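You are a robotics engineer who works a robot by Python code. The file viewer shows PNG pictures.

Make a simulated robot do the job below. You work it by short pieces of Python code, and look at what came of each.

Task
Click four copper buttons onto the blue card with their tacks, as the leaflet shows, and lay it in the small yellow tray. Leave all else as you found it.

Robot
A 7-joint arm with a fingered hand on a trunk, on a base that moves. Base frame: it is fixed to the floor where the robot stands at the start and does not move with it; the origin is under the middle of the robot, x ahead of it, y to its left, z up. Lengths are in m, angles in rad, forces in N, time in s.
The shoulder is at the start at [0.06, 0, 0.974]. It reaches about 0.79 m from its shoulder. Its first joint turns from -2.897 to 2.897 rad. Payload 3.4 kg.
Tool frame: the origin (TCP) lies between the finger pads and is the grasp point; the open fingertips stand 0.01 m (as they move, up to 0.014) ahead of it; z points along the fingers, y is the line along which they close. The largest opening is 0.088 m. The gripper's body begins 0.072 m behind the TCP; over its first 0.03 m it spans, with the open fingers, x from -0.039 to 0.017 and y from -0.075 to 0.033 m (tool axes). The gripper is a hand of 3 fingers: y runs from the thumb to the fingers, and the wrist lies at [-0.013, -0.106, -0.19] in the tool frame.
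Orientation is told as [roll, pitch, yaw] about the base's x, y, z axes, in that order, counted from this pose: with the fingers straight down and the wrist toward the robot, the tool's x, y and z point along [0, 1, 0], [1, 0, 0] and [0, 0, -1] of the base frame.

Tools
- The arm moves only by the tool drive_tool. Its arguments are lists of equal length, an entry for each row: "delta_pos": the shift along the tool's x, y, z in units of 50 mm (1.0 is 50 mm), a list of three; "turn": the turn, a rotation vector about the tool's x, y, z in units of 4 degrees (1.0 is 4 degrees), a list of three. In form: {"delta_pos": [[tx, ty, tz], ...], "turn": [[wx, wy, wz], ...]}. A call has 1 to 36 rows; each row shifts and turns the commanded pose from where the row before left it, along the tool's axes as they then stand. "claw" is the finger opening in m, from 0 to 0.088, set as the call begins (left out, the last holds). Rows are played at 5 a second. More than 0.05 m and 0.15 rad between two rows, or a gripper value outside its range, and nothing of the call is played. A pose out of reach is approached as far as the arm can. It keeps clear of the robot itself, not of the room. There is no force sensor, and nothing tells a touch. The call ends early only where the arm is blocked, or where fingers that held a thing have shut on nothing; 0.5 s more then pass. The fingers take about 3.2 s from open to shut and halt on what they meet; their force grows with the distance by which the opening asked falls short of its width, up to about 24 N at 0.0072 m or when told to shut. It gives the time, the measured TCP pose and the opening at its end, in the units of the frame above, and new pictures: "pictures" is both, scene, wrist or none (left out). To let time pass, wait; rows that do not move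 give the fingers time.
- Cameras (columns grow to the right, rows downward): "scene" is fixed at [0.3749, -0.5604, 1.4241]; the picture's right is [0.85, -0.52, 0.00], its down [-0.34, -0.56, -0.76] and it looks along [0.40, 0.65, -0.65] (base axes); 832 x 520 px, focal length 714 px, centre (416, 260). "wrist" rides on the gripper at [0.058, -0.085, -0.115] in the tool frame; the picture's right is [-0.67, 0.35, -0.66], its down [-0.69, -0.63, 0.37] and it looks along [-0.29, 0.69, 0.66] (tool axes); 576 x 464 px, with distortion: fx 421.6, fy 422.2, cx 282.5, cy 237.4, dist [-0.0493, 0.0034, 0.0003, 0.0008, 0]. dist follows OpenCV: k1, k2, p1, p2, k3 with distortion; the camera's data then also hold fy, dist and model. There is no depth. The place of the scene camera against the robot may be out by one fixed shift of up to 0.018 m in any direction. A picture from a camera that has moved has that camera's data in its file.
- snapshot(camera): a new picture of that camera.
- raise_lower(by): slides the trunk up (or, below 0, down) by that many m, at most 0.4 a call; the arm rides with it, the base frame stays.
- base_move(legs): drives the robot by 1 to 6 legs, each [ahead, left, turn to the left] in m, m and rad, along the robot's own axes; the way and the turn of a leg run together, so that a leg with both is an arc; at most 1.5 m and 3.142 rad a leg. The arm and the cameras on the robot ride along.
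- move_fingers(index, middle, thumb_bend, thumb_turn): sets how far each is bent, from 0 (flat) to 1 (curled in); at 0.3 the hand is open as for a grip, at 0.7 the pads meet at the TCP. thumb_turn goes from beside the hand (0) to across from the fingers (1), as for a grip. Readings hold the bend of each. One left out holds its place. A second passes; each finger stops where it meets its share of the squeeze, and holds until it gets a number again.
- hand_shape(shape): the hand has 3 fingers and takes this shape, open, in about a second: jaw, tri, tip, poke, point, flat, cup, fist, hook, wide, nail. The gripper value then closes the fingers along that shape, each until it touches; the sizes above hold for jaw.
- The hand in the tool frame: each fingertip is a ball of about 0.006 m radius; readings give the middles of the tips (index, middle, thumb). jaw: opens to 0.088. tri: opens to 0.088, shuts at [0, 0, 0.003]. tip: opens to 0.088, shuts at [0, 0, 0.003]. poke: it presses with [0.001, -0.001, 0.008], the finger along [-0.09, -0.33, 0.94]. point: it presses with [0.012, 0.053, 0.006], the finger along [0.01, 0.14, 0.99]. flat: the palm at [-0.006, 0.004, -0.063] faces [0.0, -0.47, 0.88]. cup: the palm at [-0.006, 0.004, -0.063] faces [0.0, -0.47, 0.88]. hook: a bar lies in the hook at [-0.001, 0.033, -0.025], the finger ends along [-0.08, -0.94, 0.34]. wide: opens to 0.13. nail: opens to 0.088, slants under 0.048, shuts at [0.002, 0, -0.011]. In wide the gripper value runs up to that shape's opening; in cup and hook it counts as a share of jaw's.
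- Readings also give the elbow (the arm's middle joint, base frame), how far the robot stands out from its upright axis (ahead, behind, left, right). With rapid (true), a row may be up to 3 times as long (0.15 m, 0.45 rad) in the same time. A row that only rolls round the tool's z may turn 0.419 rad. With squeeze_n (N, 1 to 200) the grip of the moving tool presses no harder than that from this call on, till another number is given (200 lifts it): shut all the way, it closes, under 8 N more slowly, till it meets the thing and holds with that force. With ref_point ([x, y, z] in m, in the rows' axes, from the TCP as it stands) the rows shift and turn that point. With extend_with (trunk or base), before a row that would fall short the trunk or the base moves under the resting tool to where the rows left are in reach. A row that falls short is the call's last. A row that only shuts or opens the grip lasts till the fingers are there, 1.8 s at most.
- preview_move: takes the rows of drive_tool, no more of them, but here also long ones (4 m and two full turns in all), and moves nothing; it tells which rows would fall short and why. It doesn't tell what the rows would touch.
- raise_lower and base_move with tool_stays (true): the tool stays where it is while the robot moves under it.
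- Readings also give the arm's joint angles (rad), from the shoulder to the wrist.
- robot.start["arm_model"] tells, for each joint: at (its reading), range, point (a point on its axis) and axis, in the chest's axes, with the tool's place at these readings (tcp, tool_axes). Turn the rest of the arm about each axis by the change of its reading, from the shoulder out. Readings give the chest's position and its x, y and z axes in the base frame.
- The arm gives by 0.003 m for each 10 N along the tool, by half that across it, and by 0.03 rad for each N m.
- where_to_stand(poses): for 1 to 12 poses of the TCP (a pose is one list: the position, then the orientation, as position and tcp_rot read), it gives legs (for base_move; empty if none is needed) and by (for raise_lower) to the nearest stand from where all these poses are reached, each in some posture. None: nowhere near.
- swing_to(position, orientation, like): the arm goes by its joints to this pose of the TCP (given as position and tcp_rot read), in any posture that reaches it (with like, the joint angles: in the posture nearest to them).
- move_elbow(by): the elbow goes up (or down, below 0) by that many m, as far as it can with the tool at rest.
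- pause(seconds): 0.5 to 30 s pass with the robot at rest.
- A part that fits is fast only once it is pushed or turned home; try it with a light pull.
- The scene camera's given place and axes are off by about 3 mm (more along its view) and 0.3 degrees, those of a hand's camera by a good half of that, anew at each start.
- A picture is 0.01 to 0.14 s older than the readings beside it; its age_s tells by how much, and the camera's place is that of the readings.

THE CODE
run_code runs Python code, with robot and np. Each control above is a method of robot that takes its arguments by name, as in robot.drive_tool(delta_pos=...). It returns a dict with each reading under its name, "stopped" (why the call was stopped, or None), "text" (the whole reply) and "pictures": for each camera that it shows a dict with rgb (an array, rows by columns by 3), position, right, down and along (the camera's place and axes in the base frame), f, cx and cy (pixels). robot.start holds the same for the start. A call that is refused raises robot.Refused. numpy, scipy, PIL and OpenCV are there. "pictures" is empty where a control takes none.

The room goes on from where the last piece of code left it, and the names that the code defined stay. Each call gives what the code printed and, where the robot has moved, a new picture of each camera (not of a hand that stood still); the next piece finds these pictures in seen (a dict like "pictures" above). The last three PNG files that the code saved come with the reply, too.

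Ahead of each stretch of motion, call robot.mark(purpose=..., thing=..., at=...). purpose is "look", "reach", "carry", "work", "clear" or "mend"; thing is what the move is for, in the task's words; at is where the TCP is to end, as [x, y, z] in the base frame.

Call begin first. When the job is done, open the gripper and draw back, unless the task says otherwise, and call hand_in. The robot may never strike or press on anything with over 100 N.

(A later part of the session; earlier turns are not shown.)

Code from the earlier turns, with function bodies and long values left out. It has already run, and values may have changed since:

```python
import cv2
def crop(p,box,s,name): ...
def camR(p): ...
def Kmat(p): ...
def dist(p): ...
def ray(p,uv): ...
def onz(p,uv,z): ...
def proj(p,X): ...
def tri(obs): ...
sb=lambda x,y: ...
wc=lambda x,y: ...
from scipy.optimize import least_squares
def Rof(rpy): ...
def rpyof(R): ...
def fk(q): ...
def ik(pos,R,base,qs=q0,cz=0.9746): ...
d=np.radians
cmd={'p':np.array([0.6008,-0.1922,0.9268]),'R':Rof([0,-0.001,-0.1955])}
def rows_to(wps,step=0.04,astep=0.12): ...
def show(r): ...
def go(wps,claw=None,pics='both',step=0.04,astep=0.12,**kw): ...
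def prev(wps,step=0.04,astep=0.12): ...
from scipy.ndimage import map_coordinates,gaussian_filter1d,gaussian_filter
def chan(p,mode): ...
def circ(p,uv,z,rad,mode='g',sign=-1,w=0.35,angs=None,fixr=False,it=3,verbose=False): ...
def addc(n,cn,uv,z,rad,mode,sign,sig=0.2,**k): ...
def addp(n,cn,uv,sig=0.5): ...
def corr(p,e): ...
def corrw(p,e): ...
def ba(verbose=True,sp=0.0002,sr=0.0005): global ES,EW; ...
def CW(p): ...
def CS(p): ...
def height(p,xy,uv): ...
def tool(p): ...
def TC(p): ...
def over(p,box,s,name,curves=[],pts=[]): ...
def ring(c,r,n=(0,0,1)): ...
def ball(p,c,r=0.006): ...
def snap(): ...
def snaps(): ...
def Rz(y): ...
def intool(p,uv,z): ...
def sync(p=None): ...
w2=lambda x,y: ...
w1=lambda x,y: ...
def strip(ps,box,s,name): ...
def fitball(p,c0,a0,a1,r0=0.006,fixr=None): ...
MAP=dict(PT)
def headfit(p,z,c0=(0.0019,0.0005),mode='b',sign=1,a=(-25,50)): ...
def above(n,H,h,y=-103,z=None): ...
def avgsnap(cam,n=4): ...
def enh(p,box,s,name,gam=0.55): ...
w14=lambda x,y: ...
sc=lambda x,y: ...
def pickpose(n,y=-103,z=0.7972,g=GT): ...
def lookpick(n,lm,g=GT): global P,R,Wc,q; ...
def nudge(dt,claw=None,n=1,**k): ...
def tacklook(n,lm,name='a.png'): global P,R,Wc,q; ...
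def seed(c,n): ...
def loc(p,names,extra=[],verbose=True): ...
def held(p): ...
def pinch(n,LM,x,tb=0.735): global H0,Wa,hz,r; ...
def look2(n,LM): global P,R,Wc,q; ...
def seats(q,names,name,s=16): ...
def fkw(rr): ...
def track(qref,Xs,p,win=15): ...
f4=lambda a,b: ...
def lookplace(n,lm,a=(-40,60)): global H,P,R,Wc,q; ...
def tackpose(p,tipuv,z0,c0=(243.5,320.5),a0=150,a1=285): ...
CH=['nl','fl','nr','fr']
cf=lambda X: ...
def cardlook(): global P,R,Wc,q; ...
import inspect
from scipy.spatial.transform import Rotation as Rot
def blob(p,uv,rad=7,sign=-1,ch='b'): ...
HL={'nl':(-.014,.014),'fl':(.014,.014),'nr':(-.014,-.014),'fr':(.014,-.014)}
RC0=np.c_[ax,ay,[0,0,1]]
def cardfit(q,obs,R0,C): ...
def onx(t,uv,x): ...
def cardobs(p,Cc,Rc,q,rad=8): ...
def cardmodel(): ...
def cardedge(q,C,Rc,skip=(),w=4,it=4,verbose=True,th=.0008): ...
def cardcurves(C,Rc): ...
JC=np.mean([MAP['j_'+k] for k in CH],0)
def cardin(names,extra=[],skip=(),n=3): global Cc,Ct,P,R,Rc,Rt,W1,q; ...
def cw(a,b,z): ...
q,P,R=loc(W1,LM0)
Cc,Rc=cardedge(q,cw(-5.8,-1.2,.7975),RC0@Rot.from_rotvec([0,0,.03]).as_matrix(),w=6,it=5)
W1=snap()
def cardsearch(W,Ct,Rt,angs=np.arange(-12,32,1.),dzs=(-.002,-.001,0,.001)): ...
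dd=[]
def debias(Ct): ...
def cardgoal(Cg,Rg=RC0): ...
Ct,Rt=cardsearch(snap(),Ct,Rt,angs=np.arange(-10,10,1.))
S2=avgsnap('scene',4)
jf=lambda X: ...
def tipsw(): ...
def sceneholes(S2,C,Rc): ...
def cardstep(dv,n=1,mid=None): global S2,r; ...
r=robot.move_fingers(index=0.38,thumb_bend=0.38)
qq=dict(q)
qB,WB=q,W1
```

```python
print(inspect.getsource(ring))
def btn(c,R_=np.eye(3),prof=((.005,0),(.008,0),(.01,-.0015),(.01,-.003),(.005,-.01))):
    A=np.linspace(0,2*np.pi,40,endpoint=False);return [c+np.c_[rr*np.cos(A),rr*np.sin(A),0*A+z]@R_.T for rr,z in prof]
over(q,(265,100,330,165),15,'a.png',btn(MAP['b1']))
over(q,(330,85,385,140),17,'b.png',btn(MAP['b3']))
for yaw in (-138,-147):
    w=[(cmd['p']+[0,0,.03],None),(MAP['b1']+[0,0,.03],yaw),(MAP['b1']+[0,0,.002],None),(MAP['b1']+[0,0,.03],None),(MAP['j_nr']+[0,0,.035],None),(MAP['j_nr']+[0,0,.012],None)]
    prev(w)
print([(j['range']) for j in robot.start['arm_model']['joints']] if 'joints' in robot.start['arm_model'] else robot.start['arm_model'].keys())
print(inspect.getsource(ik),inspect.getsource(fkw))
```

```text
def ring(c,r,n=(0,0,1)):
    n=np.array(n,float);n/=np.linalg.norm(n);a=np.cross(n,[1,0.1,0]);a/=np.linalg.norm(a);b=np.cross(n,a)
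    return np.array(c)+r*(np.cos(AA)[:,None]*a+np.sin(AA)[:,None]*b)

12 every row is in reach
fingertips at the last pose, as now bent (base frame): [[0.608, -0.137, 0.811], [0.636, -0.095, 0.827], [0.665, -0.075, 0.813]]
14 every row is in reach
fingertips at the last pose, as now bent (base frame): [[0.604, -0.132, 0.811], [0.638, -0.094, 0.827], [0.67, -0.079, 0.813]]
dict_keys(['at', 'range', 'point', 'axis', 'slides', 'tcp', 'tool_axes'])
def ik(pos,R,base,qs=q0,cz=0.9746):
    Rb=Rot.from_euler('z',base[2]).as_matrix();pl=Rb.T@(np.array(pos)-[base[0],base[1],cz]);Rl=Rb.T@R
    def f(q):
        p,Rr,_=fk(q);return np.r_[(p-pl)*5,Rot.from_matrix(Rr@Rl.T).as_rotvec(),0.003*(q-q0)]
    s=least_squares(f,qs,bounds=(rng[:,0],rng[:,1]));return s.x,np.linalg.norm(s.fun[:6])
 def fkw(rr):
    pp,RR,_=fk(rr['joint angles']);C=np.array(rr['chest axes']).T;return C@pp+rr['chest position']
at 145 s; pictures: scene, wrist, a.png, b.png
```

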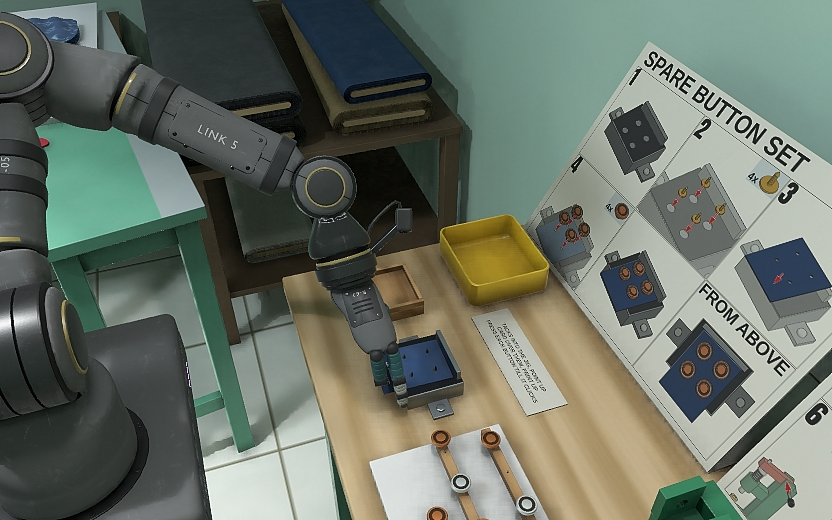

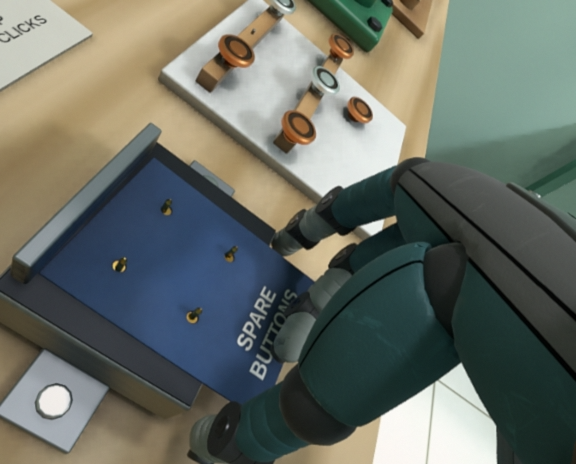

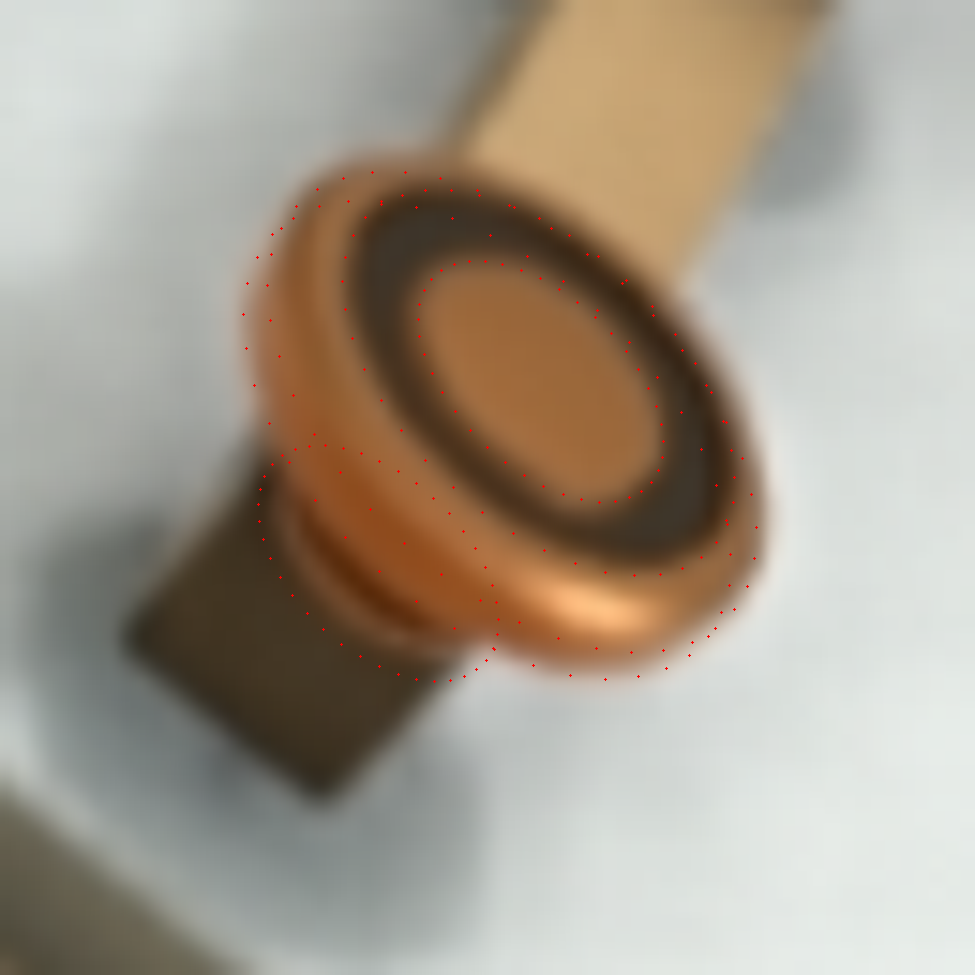

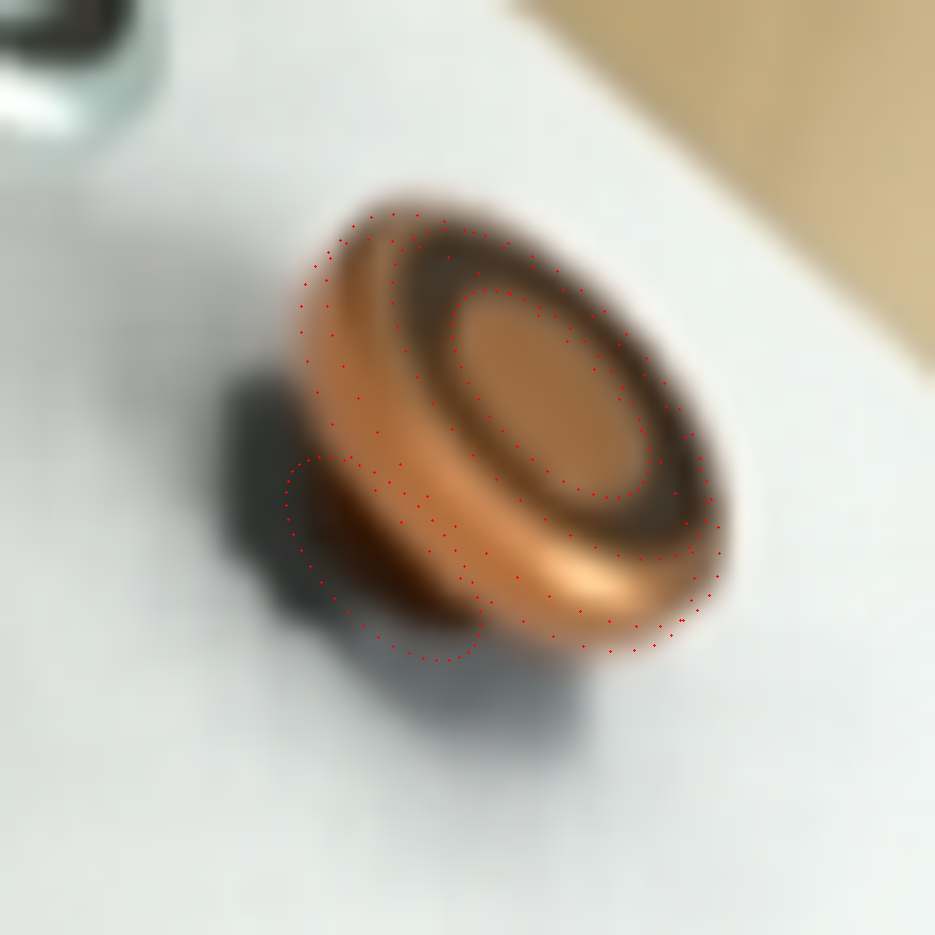

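```python
for k,u in {'fr':(528,168),'fl':(208,580),'nr':(992,502),'nl':(745,935)}.items():
    X=onz(qB,(95+u[0]/7-.5,175+u[1]/7-.5),.8110);print(k,jf(X)[:2]-np.array(HL[k])*1e3)
BT=np.array([-.0015,.0016,.0017])   # button face centre in the tool frame
OFF=np.array([-.0004,.0008,.0004])
def Ry_(yaw):return Rof([.003,.001,d(yaw)])
def tcpfor(X,yaw,bt=None):
    return X-Rz(yaw)@(BT if bt is None else bt)-OFF
r=go([(cmd['p']+[0,0,.03],None)],pics=None)
tg=tcpfor(MAP['b1'],-112)
robot.mark(purpose='reach',thing='copper button',at=list(tg))
r=go([(tg+[0,.006,.026],Ry_(-112),.018),(tg+[0,0,.016],None),(tg+[0,0,.006],None),(tg,None)],claw=.03,pics=None,squeeze_n=8)
W1=avgsnap('wrist',3)
over(CW(W1),(0,0,576,464),2,'a.png',[],[MAP[n] for n in ('b1','b2','b3','b4','s1','s2')])
print(r['shape'],r['bend'])
```

```text
fr [0.12 0.06]
fl [0.02 0.47]
nr [-0.39  0.15]
nl [-0.14  0.4 ]
t 145.8 stop None pos [0.6172, -0.0846, 0.834] rot [0.148, 0.033, -1.849] open 0.0684 
  cmd [ 0.6177 -0.0843  0.8326] [ 0.1509  0.0356 -1.8463] tips [[0.0052, 0.0409, 0.0032], [-0.0078, -0.0071, -0.0123], [-0.0043, -0.0419, 0.0022]] 
  q [1.51, -0.92, 1.632, 2.194, 0.367, 0.927, 1.625] chest [0.2307, -0.02, 0.9736]
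t 148.0 stop None pos [0.6197, -0.1935, 0.81] rot [0.003, -0.002, -1.954] open 0.0293 
  cmd [ 0.6211 -0.1911  0.809 ] [ 0.003   0.001  -1.9548] tips [[0.0048, 0.0203, 0.0035], [-0.0087, 0.0209, 0.0033], [0.0, -0.0218, 0.0029]] 
  q [2.028, -0.956, 1.813, 2.021, 0.349, 0.906, 1.436] chest [0.2309, -0.0202, 0.9737]
jaw [0.57, 0.56, 0.57, 1.0]
at 148 s; pictures: scene, wrist, a.png
```

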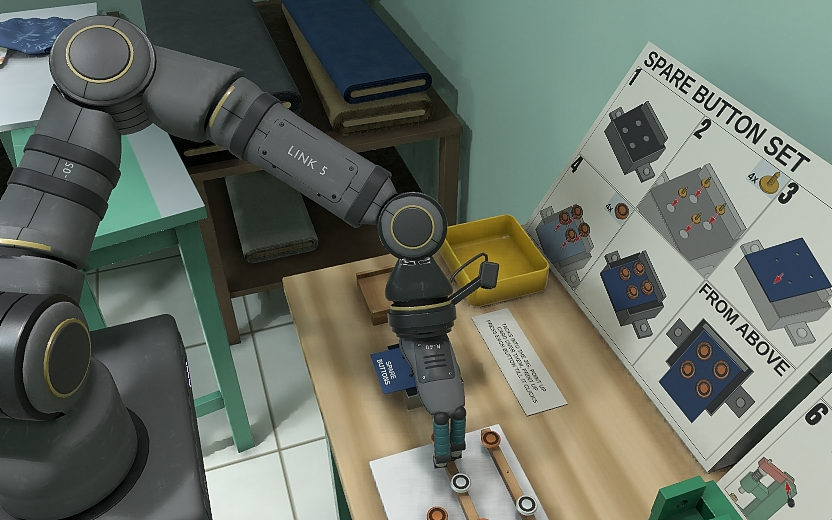

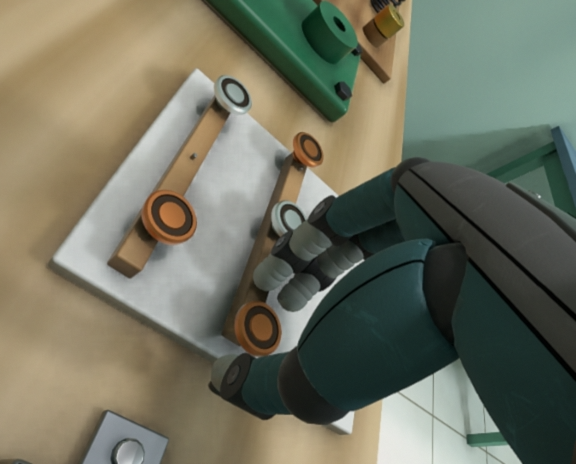

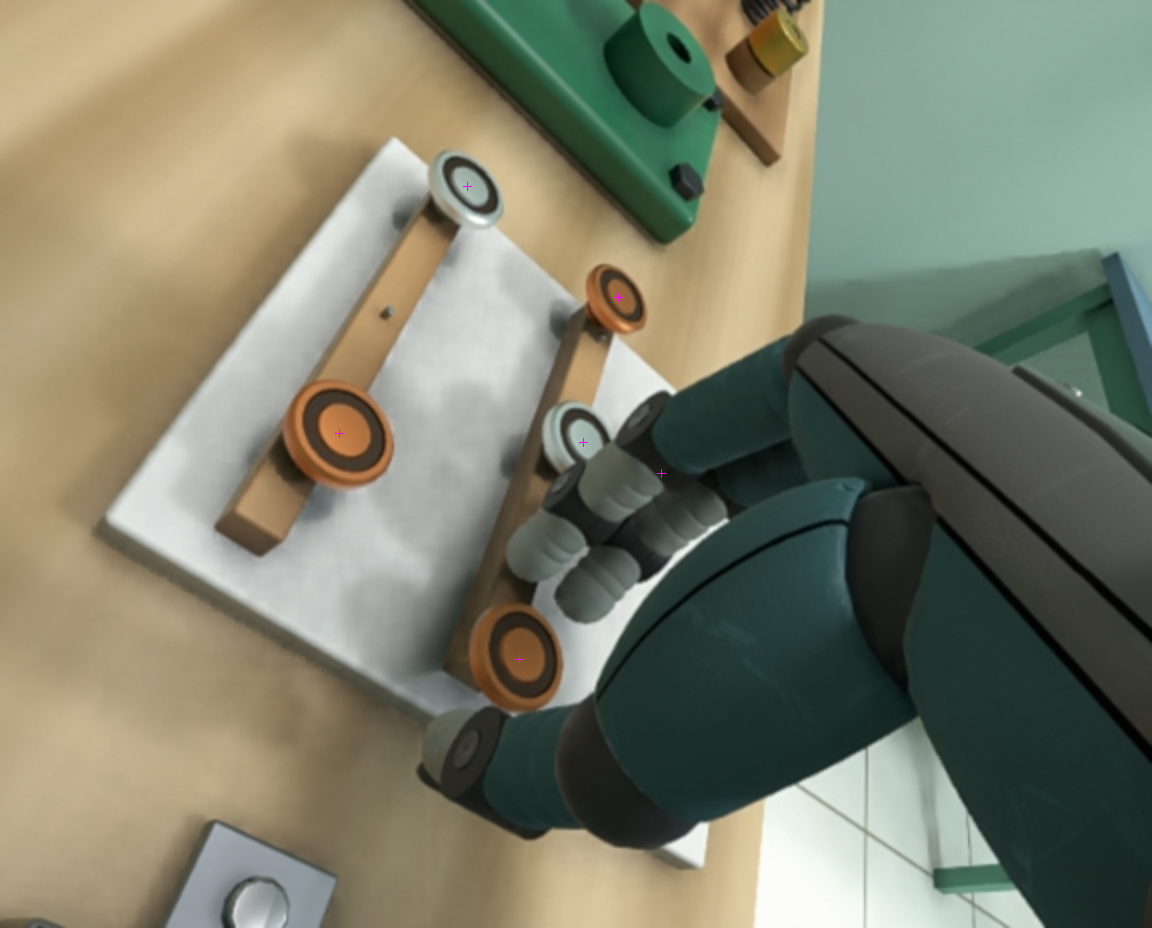

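```python
q,P,R=loc(W1,['b1','b2','b4','s2'])
print('button in tool',(R.T@(MAP['b1']-P)*1e3).round(2))
fw=tipsw()
over(q,(195,240,335,400),7,'a.png',[ball(q,x,rr) for x,rr in zip(fw,(.0057,.0057,.00635))]+btn(MAP['b1'],prof=((.005,0),(.008,0),(.01,-.002))))
```

```text
loc [ 0.6197 -0.192   0.8095] [ 0.0038 -0.0021 -1.953 ] res [0.07 0.1  0.17 0.14] minus cmd [-1.39 -0.83  0.56]
button in tool [-1.2  -0.29  1.85]
at 148 s; pictures: a.png
```

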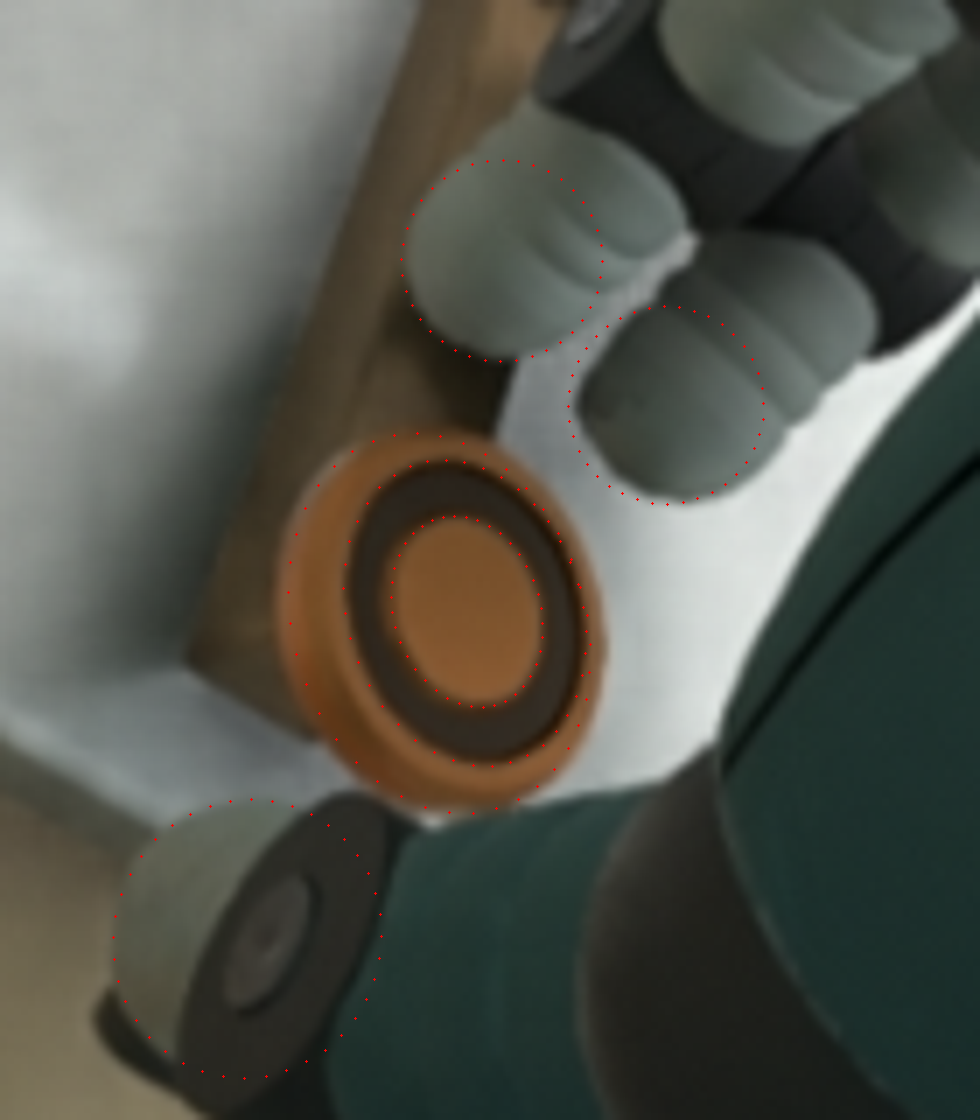

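```python
def edgepts(q,I,X,Nr,w=3):
    U=proj(q,X);N=proj(q,X+1e-4*Nr)-U;N/=np.linalg.norm(N,axis=1)[:,None]
    ss=np.arange(-w-2,w+2.01,.1);keep=[];E=[]
    for j in range(len(U)):
        L=U[j]+ss[:,None]*N[j]
        if L.min()<0 or L[:,0].max()>I.shape[1]-1 or L[:,1].max()>I.shape[0]-1:continue
        v=map_coordinates(I,[L[:,1],L[:,0]],order=1);g=-gaussian_filter1d(v,6,order=1,mode='nearest')*10;g[:20]=0;g[-20:]=0;k=g.argmax()
        if 20<k<len(ss)-21 and g[k]>3:keep.append(j);E.append(L[k])
    return np.array(keep,int),np.array(E).reshape(-1,2)
def rays(q,U):
    n=cv2.undistortPoints(np.array(U,float).reshape(-1,1,2),Kmat(q),dist(q))[:,0];D=np.c_[n,np.ones(len(n))]@camR(q).T;return D/np.linalg.norm(D,axis=1)[:,None]
BP=dict(r1=.0049,r2=.00795,dz=0.)
def btnfit(q,c,n,w=3,it=4,cal=False,verbose=True,fixn=False):
    I=q['rgb'][...,0].astype(float);A=np.linspace(0,2*np.pi,90,endpoint=False);o=np.array(q['position'])
    for i in range(it):
        a=np.cross(n,[1,.1,0]);a/=np.linalg.norm(a);b=np.cross(n,a);u=np.cos(A)[:,None]*a+np.sin(A)[:,None]*b
        ww=w if i<2 else 1.8
        _,E1=edgepts(q,I,c+BP['r1']*u,u,ww);_,E2=edgepts(q,I,c+BP['r2']*u,-u,ww);D1,D2=rays(q,E1),rays(q,E2)
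        def f(e):
            if cal:cc=c+e[0]*a+e[1]*b;nn=n;r1,r2,dz=BP['r1']+e[2],BP['r2']+e[3]*.05,BP['dz']+e[4]*.05
            else:
                cc=c+e[:3];nn=n+(0 if fixn else e[3]*a+e[4]*b);nn=nn/np.linalg.norm(nn);r1,r2,dz=BP['r1']+e[5],BP['r2']-e[5],BP['dz']
            out=[]
            for D,rr,c_ in((D1,r1,cc),(D2,r2,cc+dz*nn)):
                X=o+D*(((c_-o)@nn)/(D@nn))[:,None];out.append((np.linalg.norm(X-c_,axis=1)-rr)*1e3)
            return np.r_[out[0],out[1],e[5]*10,e[3:5]*1e-3]
        s=least_squares(f,np.zeros(6),x_scale=[1e-3]*3+[.02]*2+[1e-3],loss='cauchy',f_scale=.1 if i else .4);e=s.x
        if cal:c=c+e[0]*a+e[1]*b;BP['r1']+=e[2];BP['r2']+=e[3]*.05;BP['dz']+=e[4]*.05
        else:
            c=c+e[:3]
            if not fixn:n=n+e[3]*a+e[4]*b;n=n/np.linalg.norm(n)
    if verbose:print('  btn n',len(E1),len(E2),'mad',np.median(abs(s.fun)).round(3),'b',(e[5]*1e3).round(2))
    return c,n
UP=np.array([0,0,1.])
c,n=btnfit(q,MAP['b1'],UP,cal=True);print(BP,(c-MAP['b1'])*1e3)
for nm in ('b1','b2','s2','b4'):
    c,n=btnfit(q,MAP[nm],UP);print(nm,((c-MAP[nm])*1e3).round(2),np.degrees(n[:2]).round(1))
r=nudge([.0002,-.0015,.0002],claw=.012,n=5,squeeze_n=5)
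W1=avgsnap('wrist',2);q,P,R=loc(W1,['b2','b4','s2'])
c,n=btnfit(q,MAP['b1'],UP,w=5);print('moved',((c-MAP['b1'])*1e3).round(2),np.degrees(n[:2]).round(1),'tool',(R.T@(c-P)*1e3).round(2))
over(q,(195,240,335,400),7,'a.png')
```

```text
btn n 90 90 mad 0.037 b 0.0
{'r1': np.float64(0.004927666780226971), 'r2': np.float64(0.007929928787987936), 'dz': np.float64(7.358948212373025e-05)} [-0.0074 -0.0303  0.    ]
  btn n 90 90 mad 0.036 b 0.0
b1 [0.11 0.04 0.16] [-0.1 -0.1]
  btn n 90 90 mad 0.025 b -0.01
b2 [0.05 0.11 0.18] [-0.3 -0.2]
  btn n 90 90 mad 0.06 b 0.14
s2 [0.65 1.48 1.09] [0.4 1.2]
  btn n 90 90 mad 0.076 b 0.01
b4 [0.2  0.4  0.32] [0.1 1.9]
t 149.3 stop None pos [0.6211, -0.1915, 0.8089] rot [0.004, -0.002, -1.954] open 0.0144 
  cmd [ 0.6218 -0.1898  0.8088] [ 0.003   0.001  -1.9548] tips [[0.0043, 0.012, 0.0037], [-0.0092, 0.014, 0.0032], [-0.0009, -0.0146, 0.003]] 
  q [2.025, -0.958, 1.813, 2.019, 0.351, 0.909, 1.44] chest [0.2309, -0.0202, 0.9737]
loc [ 0.6205 -0.19    0.8093] [ 0.003  -0.0009 -1.955 ] res [0.16 0.22 0.12] minus cmd [-1.26 -0.2   0.52]
  btn n 90 59 mad 0.097 b -0.09
moved [ -8.7   -3.14 -10.02] [ 5.5 13.4] tool [-8.2   8.01 11.62]
at 149 s; pictures: scene, wrist, a.png
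```

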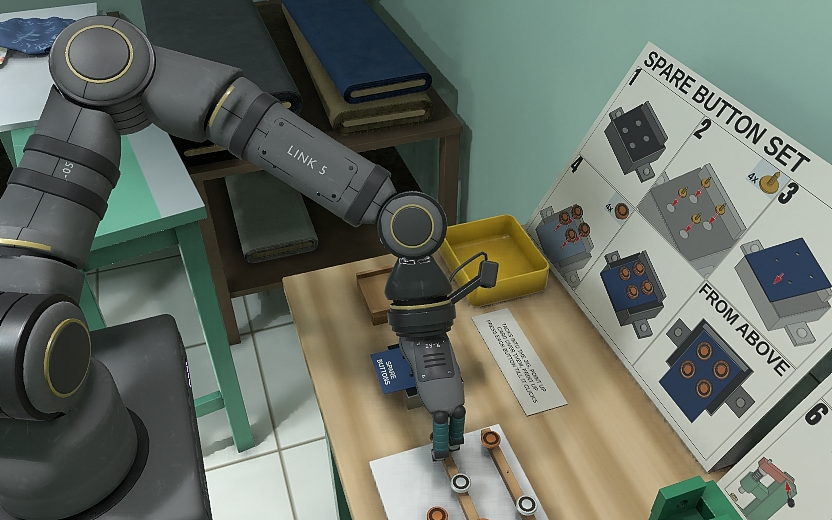

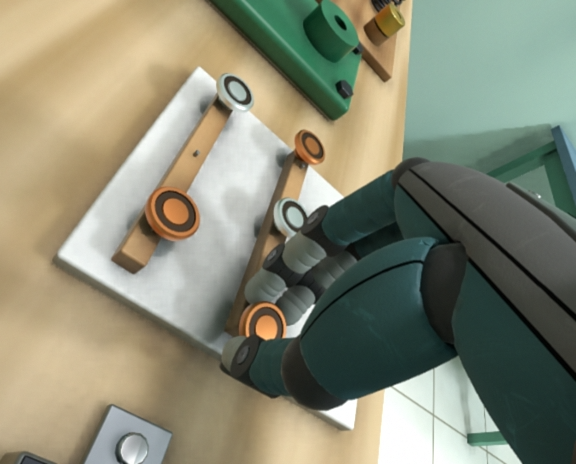

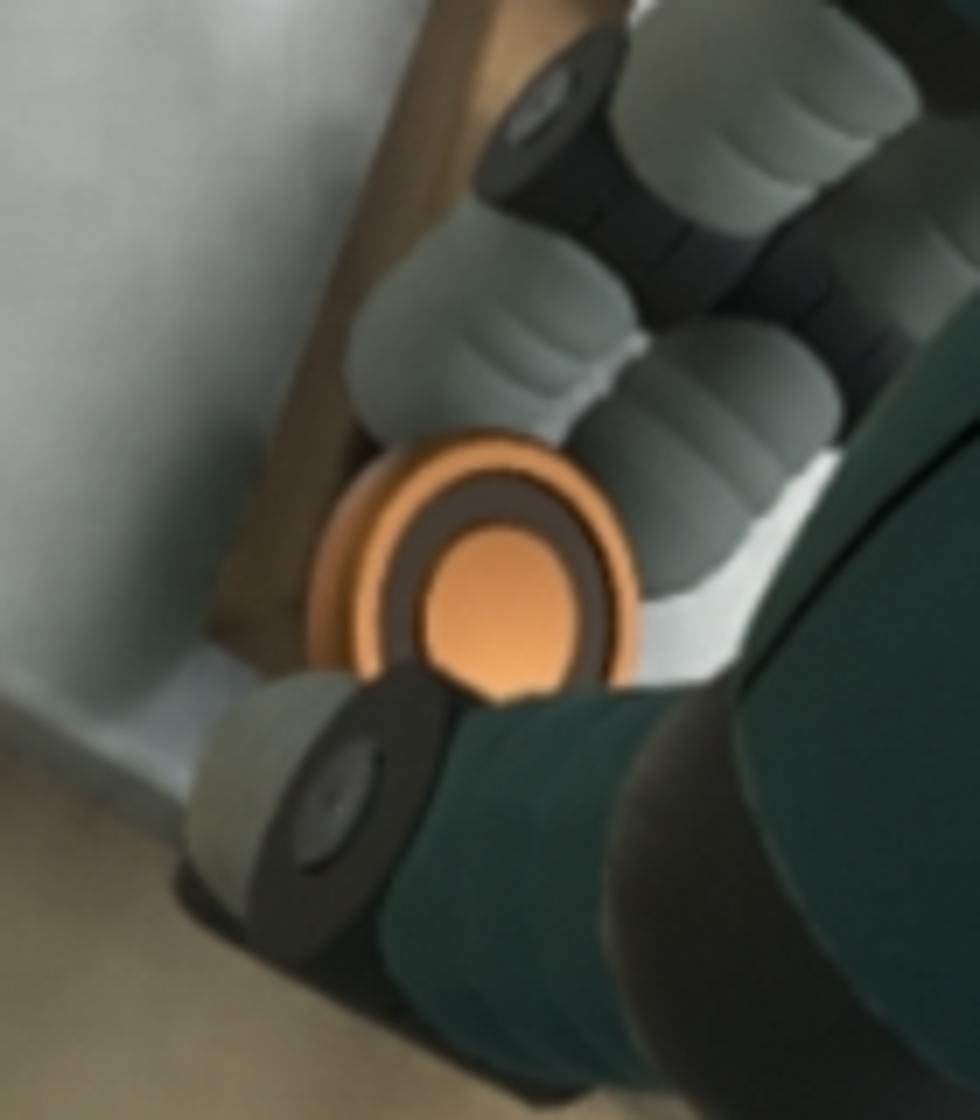

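```python
def btnfit(q,c,n,zprior=None,w=3,it=4,verbose=True,sz=.0004,fixn=False):
    a_=q['rgb'].astype(float);I=a_[...,0];O=gaussian_filter(a_[...,0]-a_[...,2],.7);A=np.linspace(0,2*np.pi,90,endpoint=False);o=np.array(q['position'])
    val=lambda X:map_coordinates(O,proj(q,X).T[::-1],order=1)
    for i in range(it):
        a=np.cross(n,[1,.1,0]);a/=np.linalg.norm(a);b=np.cross(n,a);u=np.cos(A)[:,None]*a+np.sin(A)[:,None]*b
        ww=w if i<2 else 1.8
        v1,v2=val(c+.004*u),val(c+.0087*u);th=.45*np.percentile(v1,70)
        ok2=v2>th*.8;ok1=(v1>th)&(val(c+.0062*u)>3)
        if i:
            for k in (1,2):ok2=ok2&np.roll(ok2,1)&np.roll(ok2,-1);ok1=ok1&np.roll(ok1,1)&np.roll(ok1,-1)
        else: ok1=ok1|True;ok2=ok2|True
        _,E1=edgepts(q,I,c+BP['r1']*u[ok1],u[ok1],ww);_,E2=edgepts(q,I,c+BP['r2']*u[ok2],-u[ok2],ww);D1,D2=rays(q,E1),rays(q,E2)
        def f(e):
            cc=c+e[:3];nn=n+(0 if fixn else e[3]*a+e[4]*b);nn=nn/np.linalg.norm(nn);out=[]
            for D,rr,c_ in((D1,BP['r1']+e[5],cc),(D2,BP['r2']-e[5],cc+BP['dz']*nn)):
                X=o+D*(((c_-o)@nn)/(D@nn))[:,None];out.append((np.linalg.norm(X-c_,axis=1)-rr)*1e3)
            x=np.r_[out[0],out[1]];fs=.08 if i>1 else .3
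            return np.r_[np.sign(x)*np.sqrt(np.log1p((x/fs)**2))*fs/.08,e[5]/1e-4,e[3:5]*1e-3,0 if zprior is None else (cc[2]-zprior)/sz]
        s=least_squares(f,np.zeros(6),x_scale=[1e-3]*3+[.02]*2+[1e-3]);e=s.x
        c=c+e[:3]
        if not fixn:n=n+e[3]*a+e[4]*b;n=n/np.linalg.norm(n)
    if verbose:print('  btn n',len(E1),len(E2),'mad',(np.median(abs(s.fun))*.08).round(3),'b',(e[5]*1e3).round(2))
    return c,n
def Rn(n):
    v=np.cross(UP,n);return Rot.from_rotvec(v/max(np.linalg.norm(v),1e-9)*np.arccos(np.clip(n[2],-1,1))).as_matrix()
W1=avgsnap('wrist',4);q,P,R=loc(W1,['b2','b4','s2'])
for sz in (.0002,.002):
    c,n=btnfit(q,onz(q,(266,327.5),.8080),np.array([.1,.2,1])/np.linalg.norm([.1,.2,1]),zprior=.8080,sz=sz,it=5)
    print('moved',((c-MAP['b1'])*1e3).round(2),np.degrees(n[:2]).round(1),'tool',(R.T@(c-P)*1e3).round(2),np.degrees(R.T@n).round(1))
fw=tipsw()
over(q,(225,265,325,375),10,'a.png',[ball(q,x,rr) for x,rr in zip(fw,(.0057,.0057,.00635))]+btn(c,Rn(n),prof=((.00493,0),(.00793,0),(.01,-.002))))
```

```text
loc [ 0.6205 -0.19    0.8093] [ 0.003  -0.0009 -1.9549] res [0.17 0.22 0.12] minus cmd [-1.26 -0.19  0.53]
  btn n 61 52 mad 0.025 b -0.02
moved [-0.9   2.2   0.36] [-1.2 12.3] tool [-2.94  0.15  1.26] [ -5.5 -11.  -56. ]
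  btn n 61 51 mad 0.024 b -0.01
moved [-0.55  2.44  0.83] [-1.4 12.2] tool [-2.71 -0.19  0.79] [ -5.7 -10.7 -56. ]
at 149 s; pictures: a.png
```

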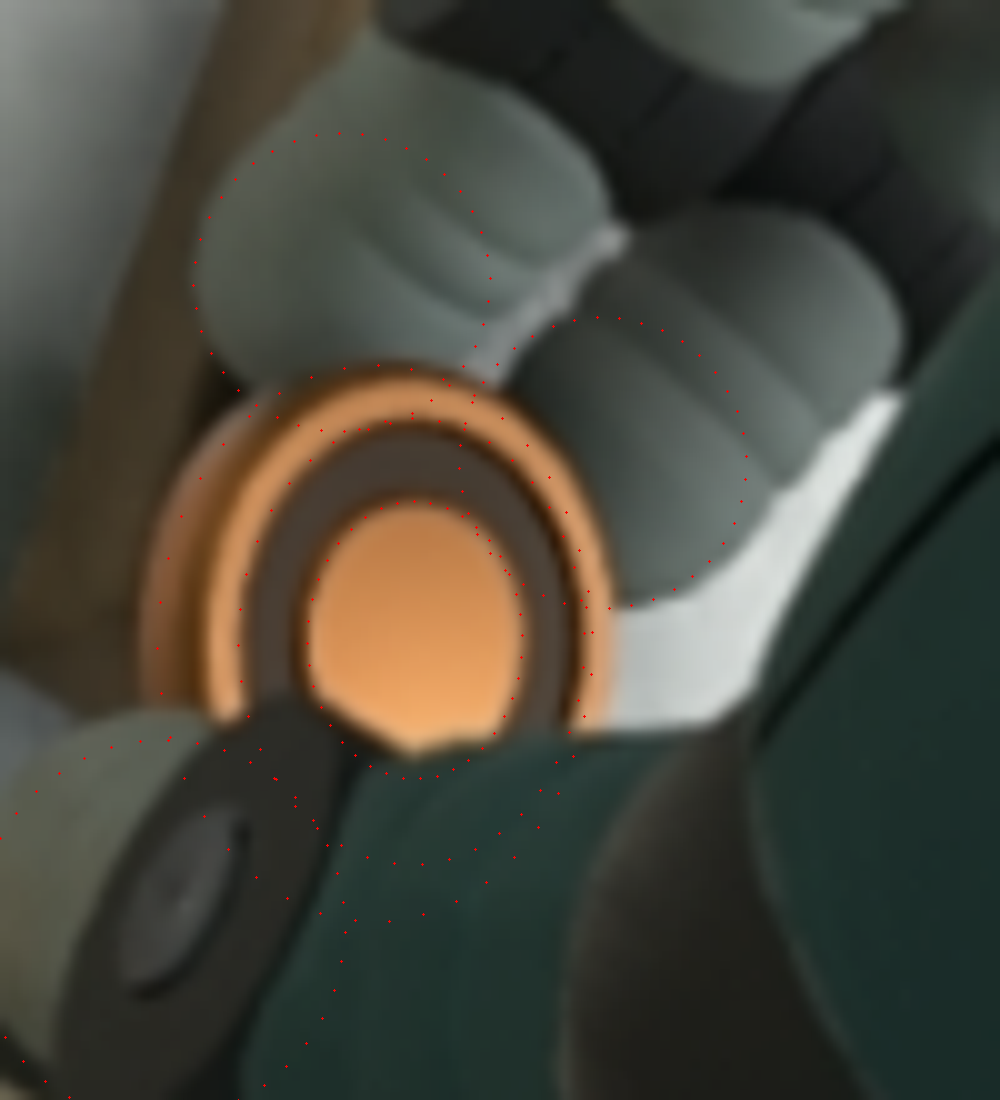

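```python
BT=np.array([-.0020,.0005,.0025])
bt=R.T@(MAP['b1']-P);print(bt)
robot.mark(purpose='mend',thing='copper button',at=list(cmd['p']+cmd['R']@(bt-BT)))
r=nudge(bt-BT,claw=.023,n=2)
def btnlook(names,c0,zp,n0=UP,sz=.0003,extra=[],nimg=3,w=5,name='a.png'):
    global W1,q,P,R,c,n
    W1=avgsnap('wrist',nimg);q,P,R=loc(W1,names,extra)
    c,n=btnfit(q,c0,n0,zprior=zp,sz=sz,w=w,it=5)
    print('moved',((c-c0)*1e3).round(2),'tilt',np.degrees(n[:2]).round(1),'tool',(R.T@(c-P)*1e3).round(2),np.degrees((R.T@n)[:2]).round(1))
    over(q,(215,255,325,385),8,name,[ball(q,x,rr) for x,rr in zip(tipsw(),(.0057,.0057,.00635))]+btn(c,Rn(n),prof=((.00493,0),(.00793,0),(.01,-.0029))))
btnlook(['b2','b4','s2'],MAP['b1'],.8077,sz=.0001)
```

```text
[-0.0013  0.0019  0.0016]
t 150.2 stop None pos [0.6211, -0.1926, 0.8094] rot [0.004, -0.002, -1.954] open 0.0231 
  cmd [ 0.622  -0.1913  0.8097] [ 0.003   0.001  -1.9548] tips [[0.0053, 0.0169, 0.0027], [-0.0084, 0.0163, 0.0034], [0.0, -0.0187, 0.0011]] 
  q [2.03, -0.958, 1.813, 2.016, 0.349, 0.909, 1.438] chest [0.2309, -0.0202, 0.9737]
loc [ 0.6212 -0.1914  0.8102] [ 0.0039 -0.     -1.9539] res [0.1  0.02 0.09] minus cmd [-0.79 -0.03  0.55]
Traceback (most recent call last):
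  File "code123", line 11, in <module>
    btnlook(['b2','b4','s2'],MAP['b1'],.8077,sz=.0001)
    ~~~~~~~^^^^^^^^^^^^^^^^^^^^^^^^^^^^^^^^^^^^^^^^^^^
  File "code123", line 8, in btnlook
    c,n=btnfit(q,c0,n0,zprior=zp,sz=sz,w=w,it=5)
        ~~~~~~^^^^^^^^^^^^^^^^^^^^^^^^^^^^^^^^^^
  File "code122", line 12, in btnfit
    _,E1=edgepts(q,I,c+BP['r1']*u[ok1],u[ok1],ww);_,E2=edgepts(q,I,c+BP['r2']*u[ok2],-u[ok2],ww);D1,D2=rays(q,E1),rays(q,E2)
                                                                                                                  ~~~~^^^^^^
  File "code121", line 11, in rays
    n=cv2.undistortPoints(np.array(U,float).reshape(-1,1,2),Kmat(q),dist(q))[:,0];D=np.c_[n,np.ones(len(n))]@camR(q).T;return D/np.linalg.norm(D,axis=1)[:,None]
      ~~~~~~~~~~~~~~~~~~~^^^^^^^^^^^^^^^^^^^^^^^^^^^^^^^^^^^^^^^^^^^^^^^^^^^
cv2.error: OpenCV(4.12.0) /io/opencv/modules/calib3d/src/undistort.dispatch.cpp:347: error: (-215:Assertion failed) CV_IS_MAT(_src) && CV_IS_MAT(_dst) && (_src->rows == 1 || _src->cols == 1) && (_dst->rows == 1 || _dst->cols == 1) && _src->cols + _src->rows - 1 == _dst->rows + _dst->cols - 1 && (CV_MAT_TYPE(_src->type) == CV_32FC2 || CV_MAT_TYPE(_src->type) == CV_64FC2) && (CV_MAT_TYPE(_dst->type) == CV_32FC2 || CV_MAT_TYPE(_dst->type) == CV_64FC2) in function 'cvUndistortPointsInternal'
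at 150 s; pictures: scene, wrist
```

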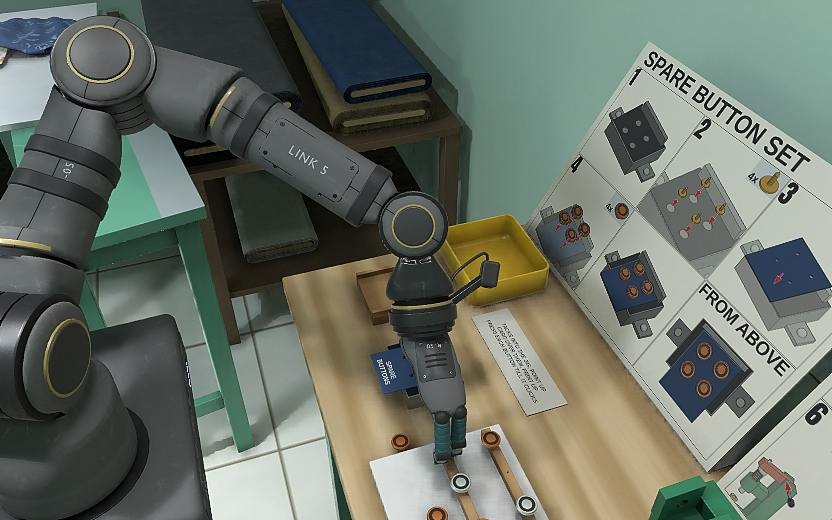

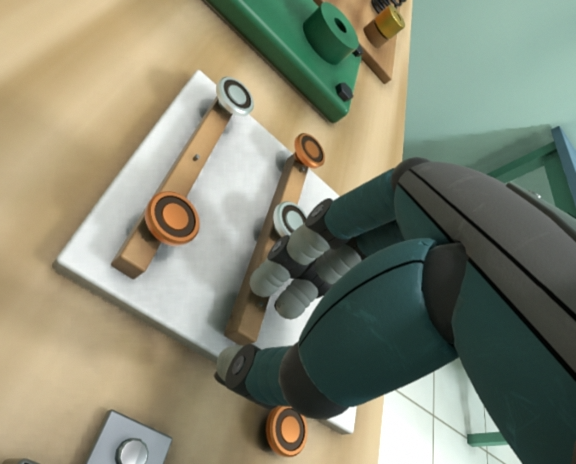

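```python
S3=avgsnap('scene',4);cs=CS(S3)
u1,c1,r1=circ(q,(289.5,430),.7916,.005,'r',-1,w=.3,verbose=True)
u2,c2,r2=circ(cs,(400.5,440),.7916,.005,'r',-1,w=.3,verbose=True)
X,e=tri([(q,u1),(cs,u2)]);print(X,e,jf(X))
MAP['b1old']=MAP['b1'].copy();MAP['b1']=X
print('board corner',jf(MAP['board']),jf(MAP['board_fl']))
print('slip dir tool',R.T@(X-MAP['b1old']))
over(cs,(350,340,500,480),7,'a.png',[ring(X,.01),ring(X-[0,0,.002],.025)])
over(q,(220,280,380,464),6,'b.png',btn(X))
```

```text
c [ 0.5888 -0.1617  0.7916] r 4.84 n 72 mad 0.039
   c [ 0.5865 -0.1639  0.7916] r 5.0 n 72 mad 0.095
[ 0.5871 -0.1623  0.7894] [0.0003, 0.0003] [-50.41 -81.48 -13.87]
board corner [-88.23 -93.81 -17.39] [ 56.41 -94.1  -15.23]
slip dir tool [-0.0401 -0.015   0.0181]
at 150 s; pictures: a.png, b.png
```

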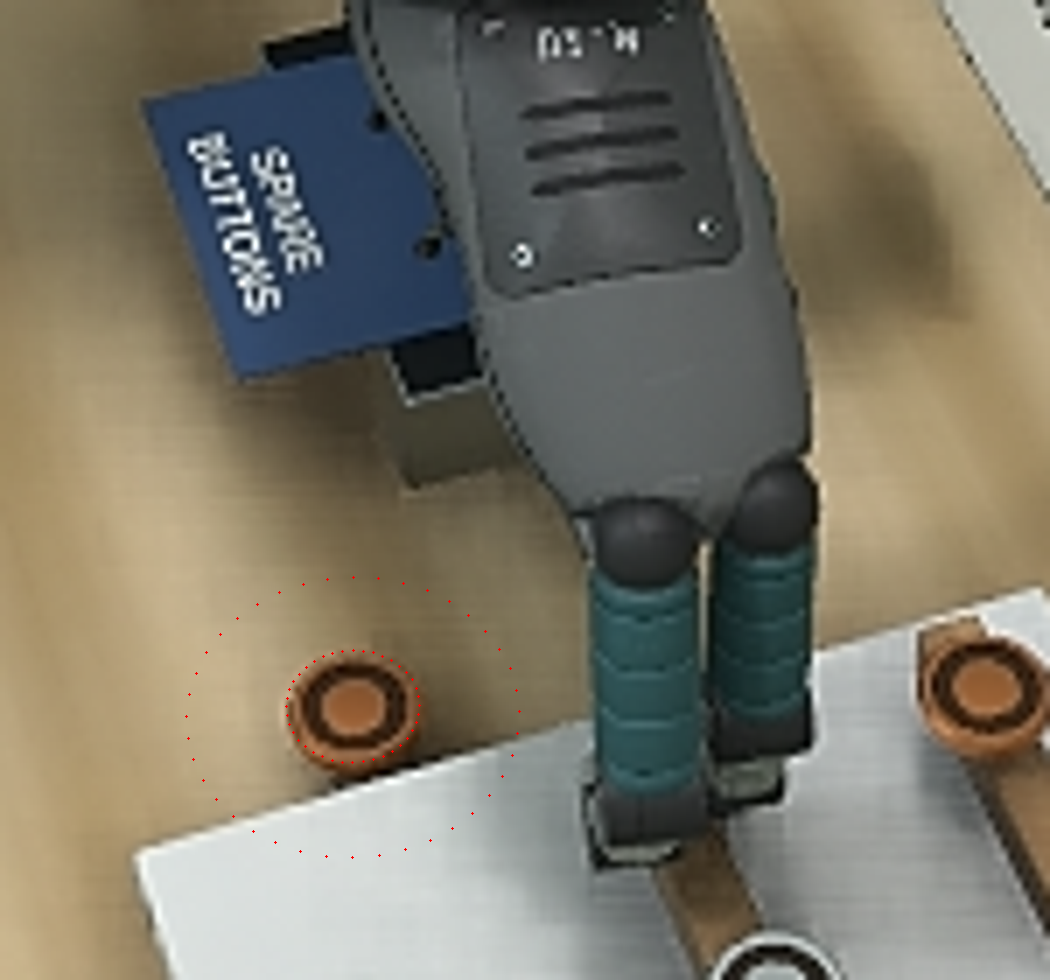

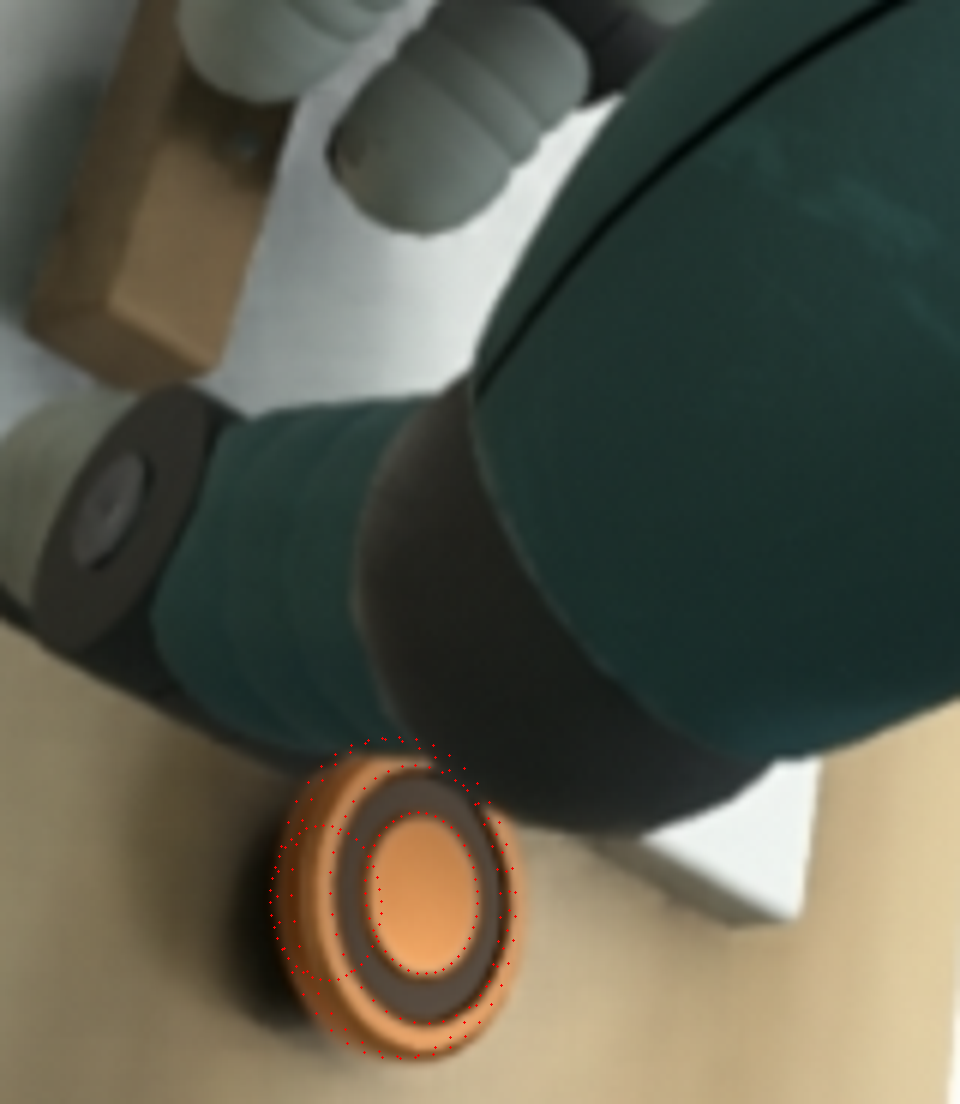

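```python
W1=avgsnap('wrist',5);q,P,R=loc(W1,['b2','b4','s2'])
for zp,sz in ((.7894,.0002),(.7894,.005)):
    c,n=btnfit(q,X,UP,zprior=zp,sz=sz,w=4,it=6);print(c,np.degrees(n[:2]).round(1))
try:
    c2,n2=btnfit(cs,X,UP,zprior=.7894,sz=.0002,w=2,it=4);print('scene',c2,np.degrees(n2[:2]).round(1))
    c2,n2=btnfit(cs,MAP['b2'],UP,zprior=.8077,sz=.0002,w=2,it=4);print('scene b2',c2-MAP['b2'],np.degrees(n2[:2]).round(1))
except Exception as e:print(e)
print('pin near',onz(q,(260.5,303.5),.7985),'b1old',MAP['b1old'],'pin far',onz(q,(194.5,157.5),.7985))
enh(W1,(250,390,330,464),12,'a.png',.6)
enh(W1,(120,130,230,290),7,'b.png',.7)
enh(S3,(380,420,420,460),22,'c.png',.7)
```

```text
loc [ 0.6212 -0.1914  0.8102] [ 0.004  -0.0001 -1.9539] res [0.1  0.03 0.1 ] minus cmd [-0.79 -0.04  0.54]
  btn n 90 71 mad 0.031 b -0.02
[ 0.5871 -0.1621  0.7895] [-0.3  0.6]
  btn n 90 71 mad 0.028 b -0.02
[ 0.5873 -0.1621  0.7898] [-0.5  0.6]
  btn n 90 90 mad 0.086 b 0.04
scene [ 0.5873 -0.1625  0.7894] [-0.  -0.9]
  btn n 90 75 mad 0.085 b 0.03
scene b2 [ 0. -0.  0.] [-2.2 -0.2]
pin near [ 0.6146 -0.2046  0.7985] b1old [ 0.6187 -0.1913  0.8077] pin far [ 0.6565 -0.2563  0.7985]
at 150 s; pictures: a.png, b.png, c.png
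```

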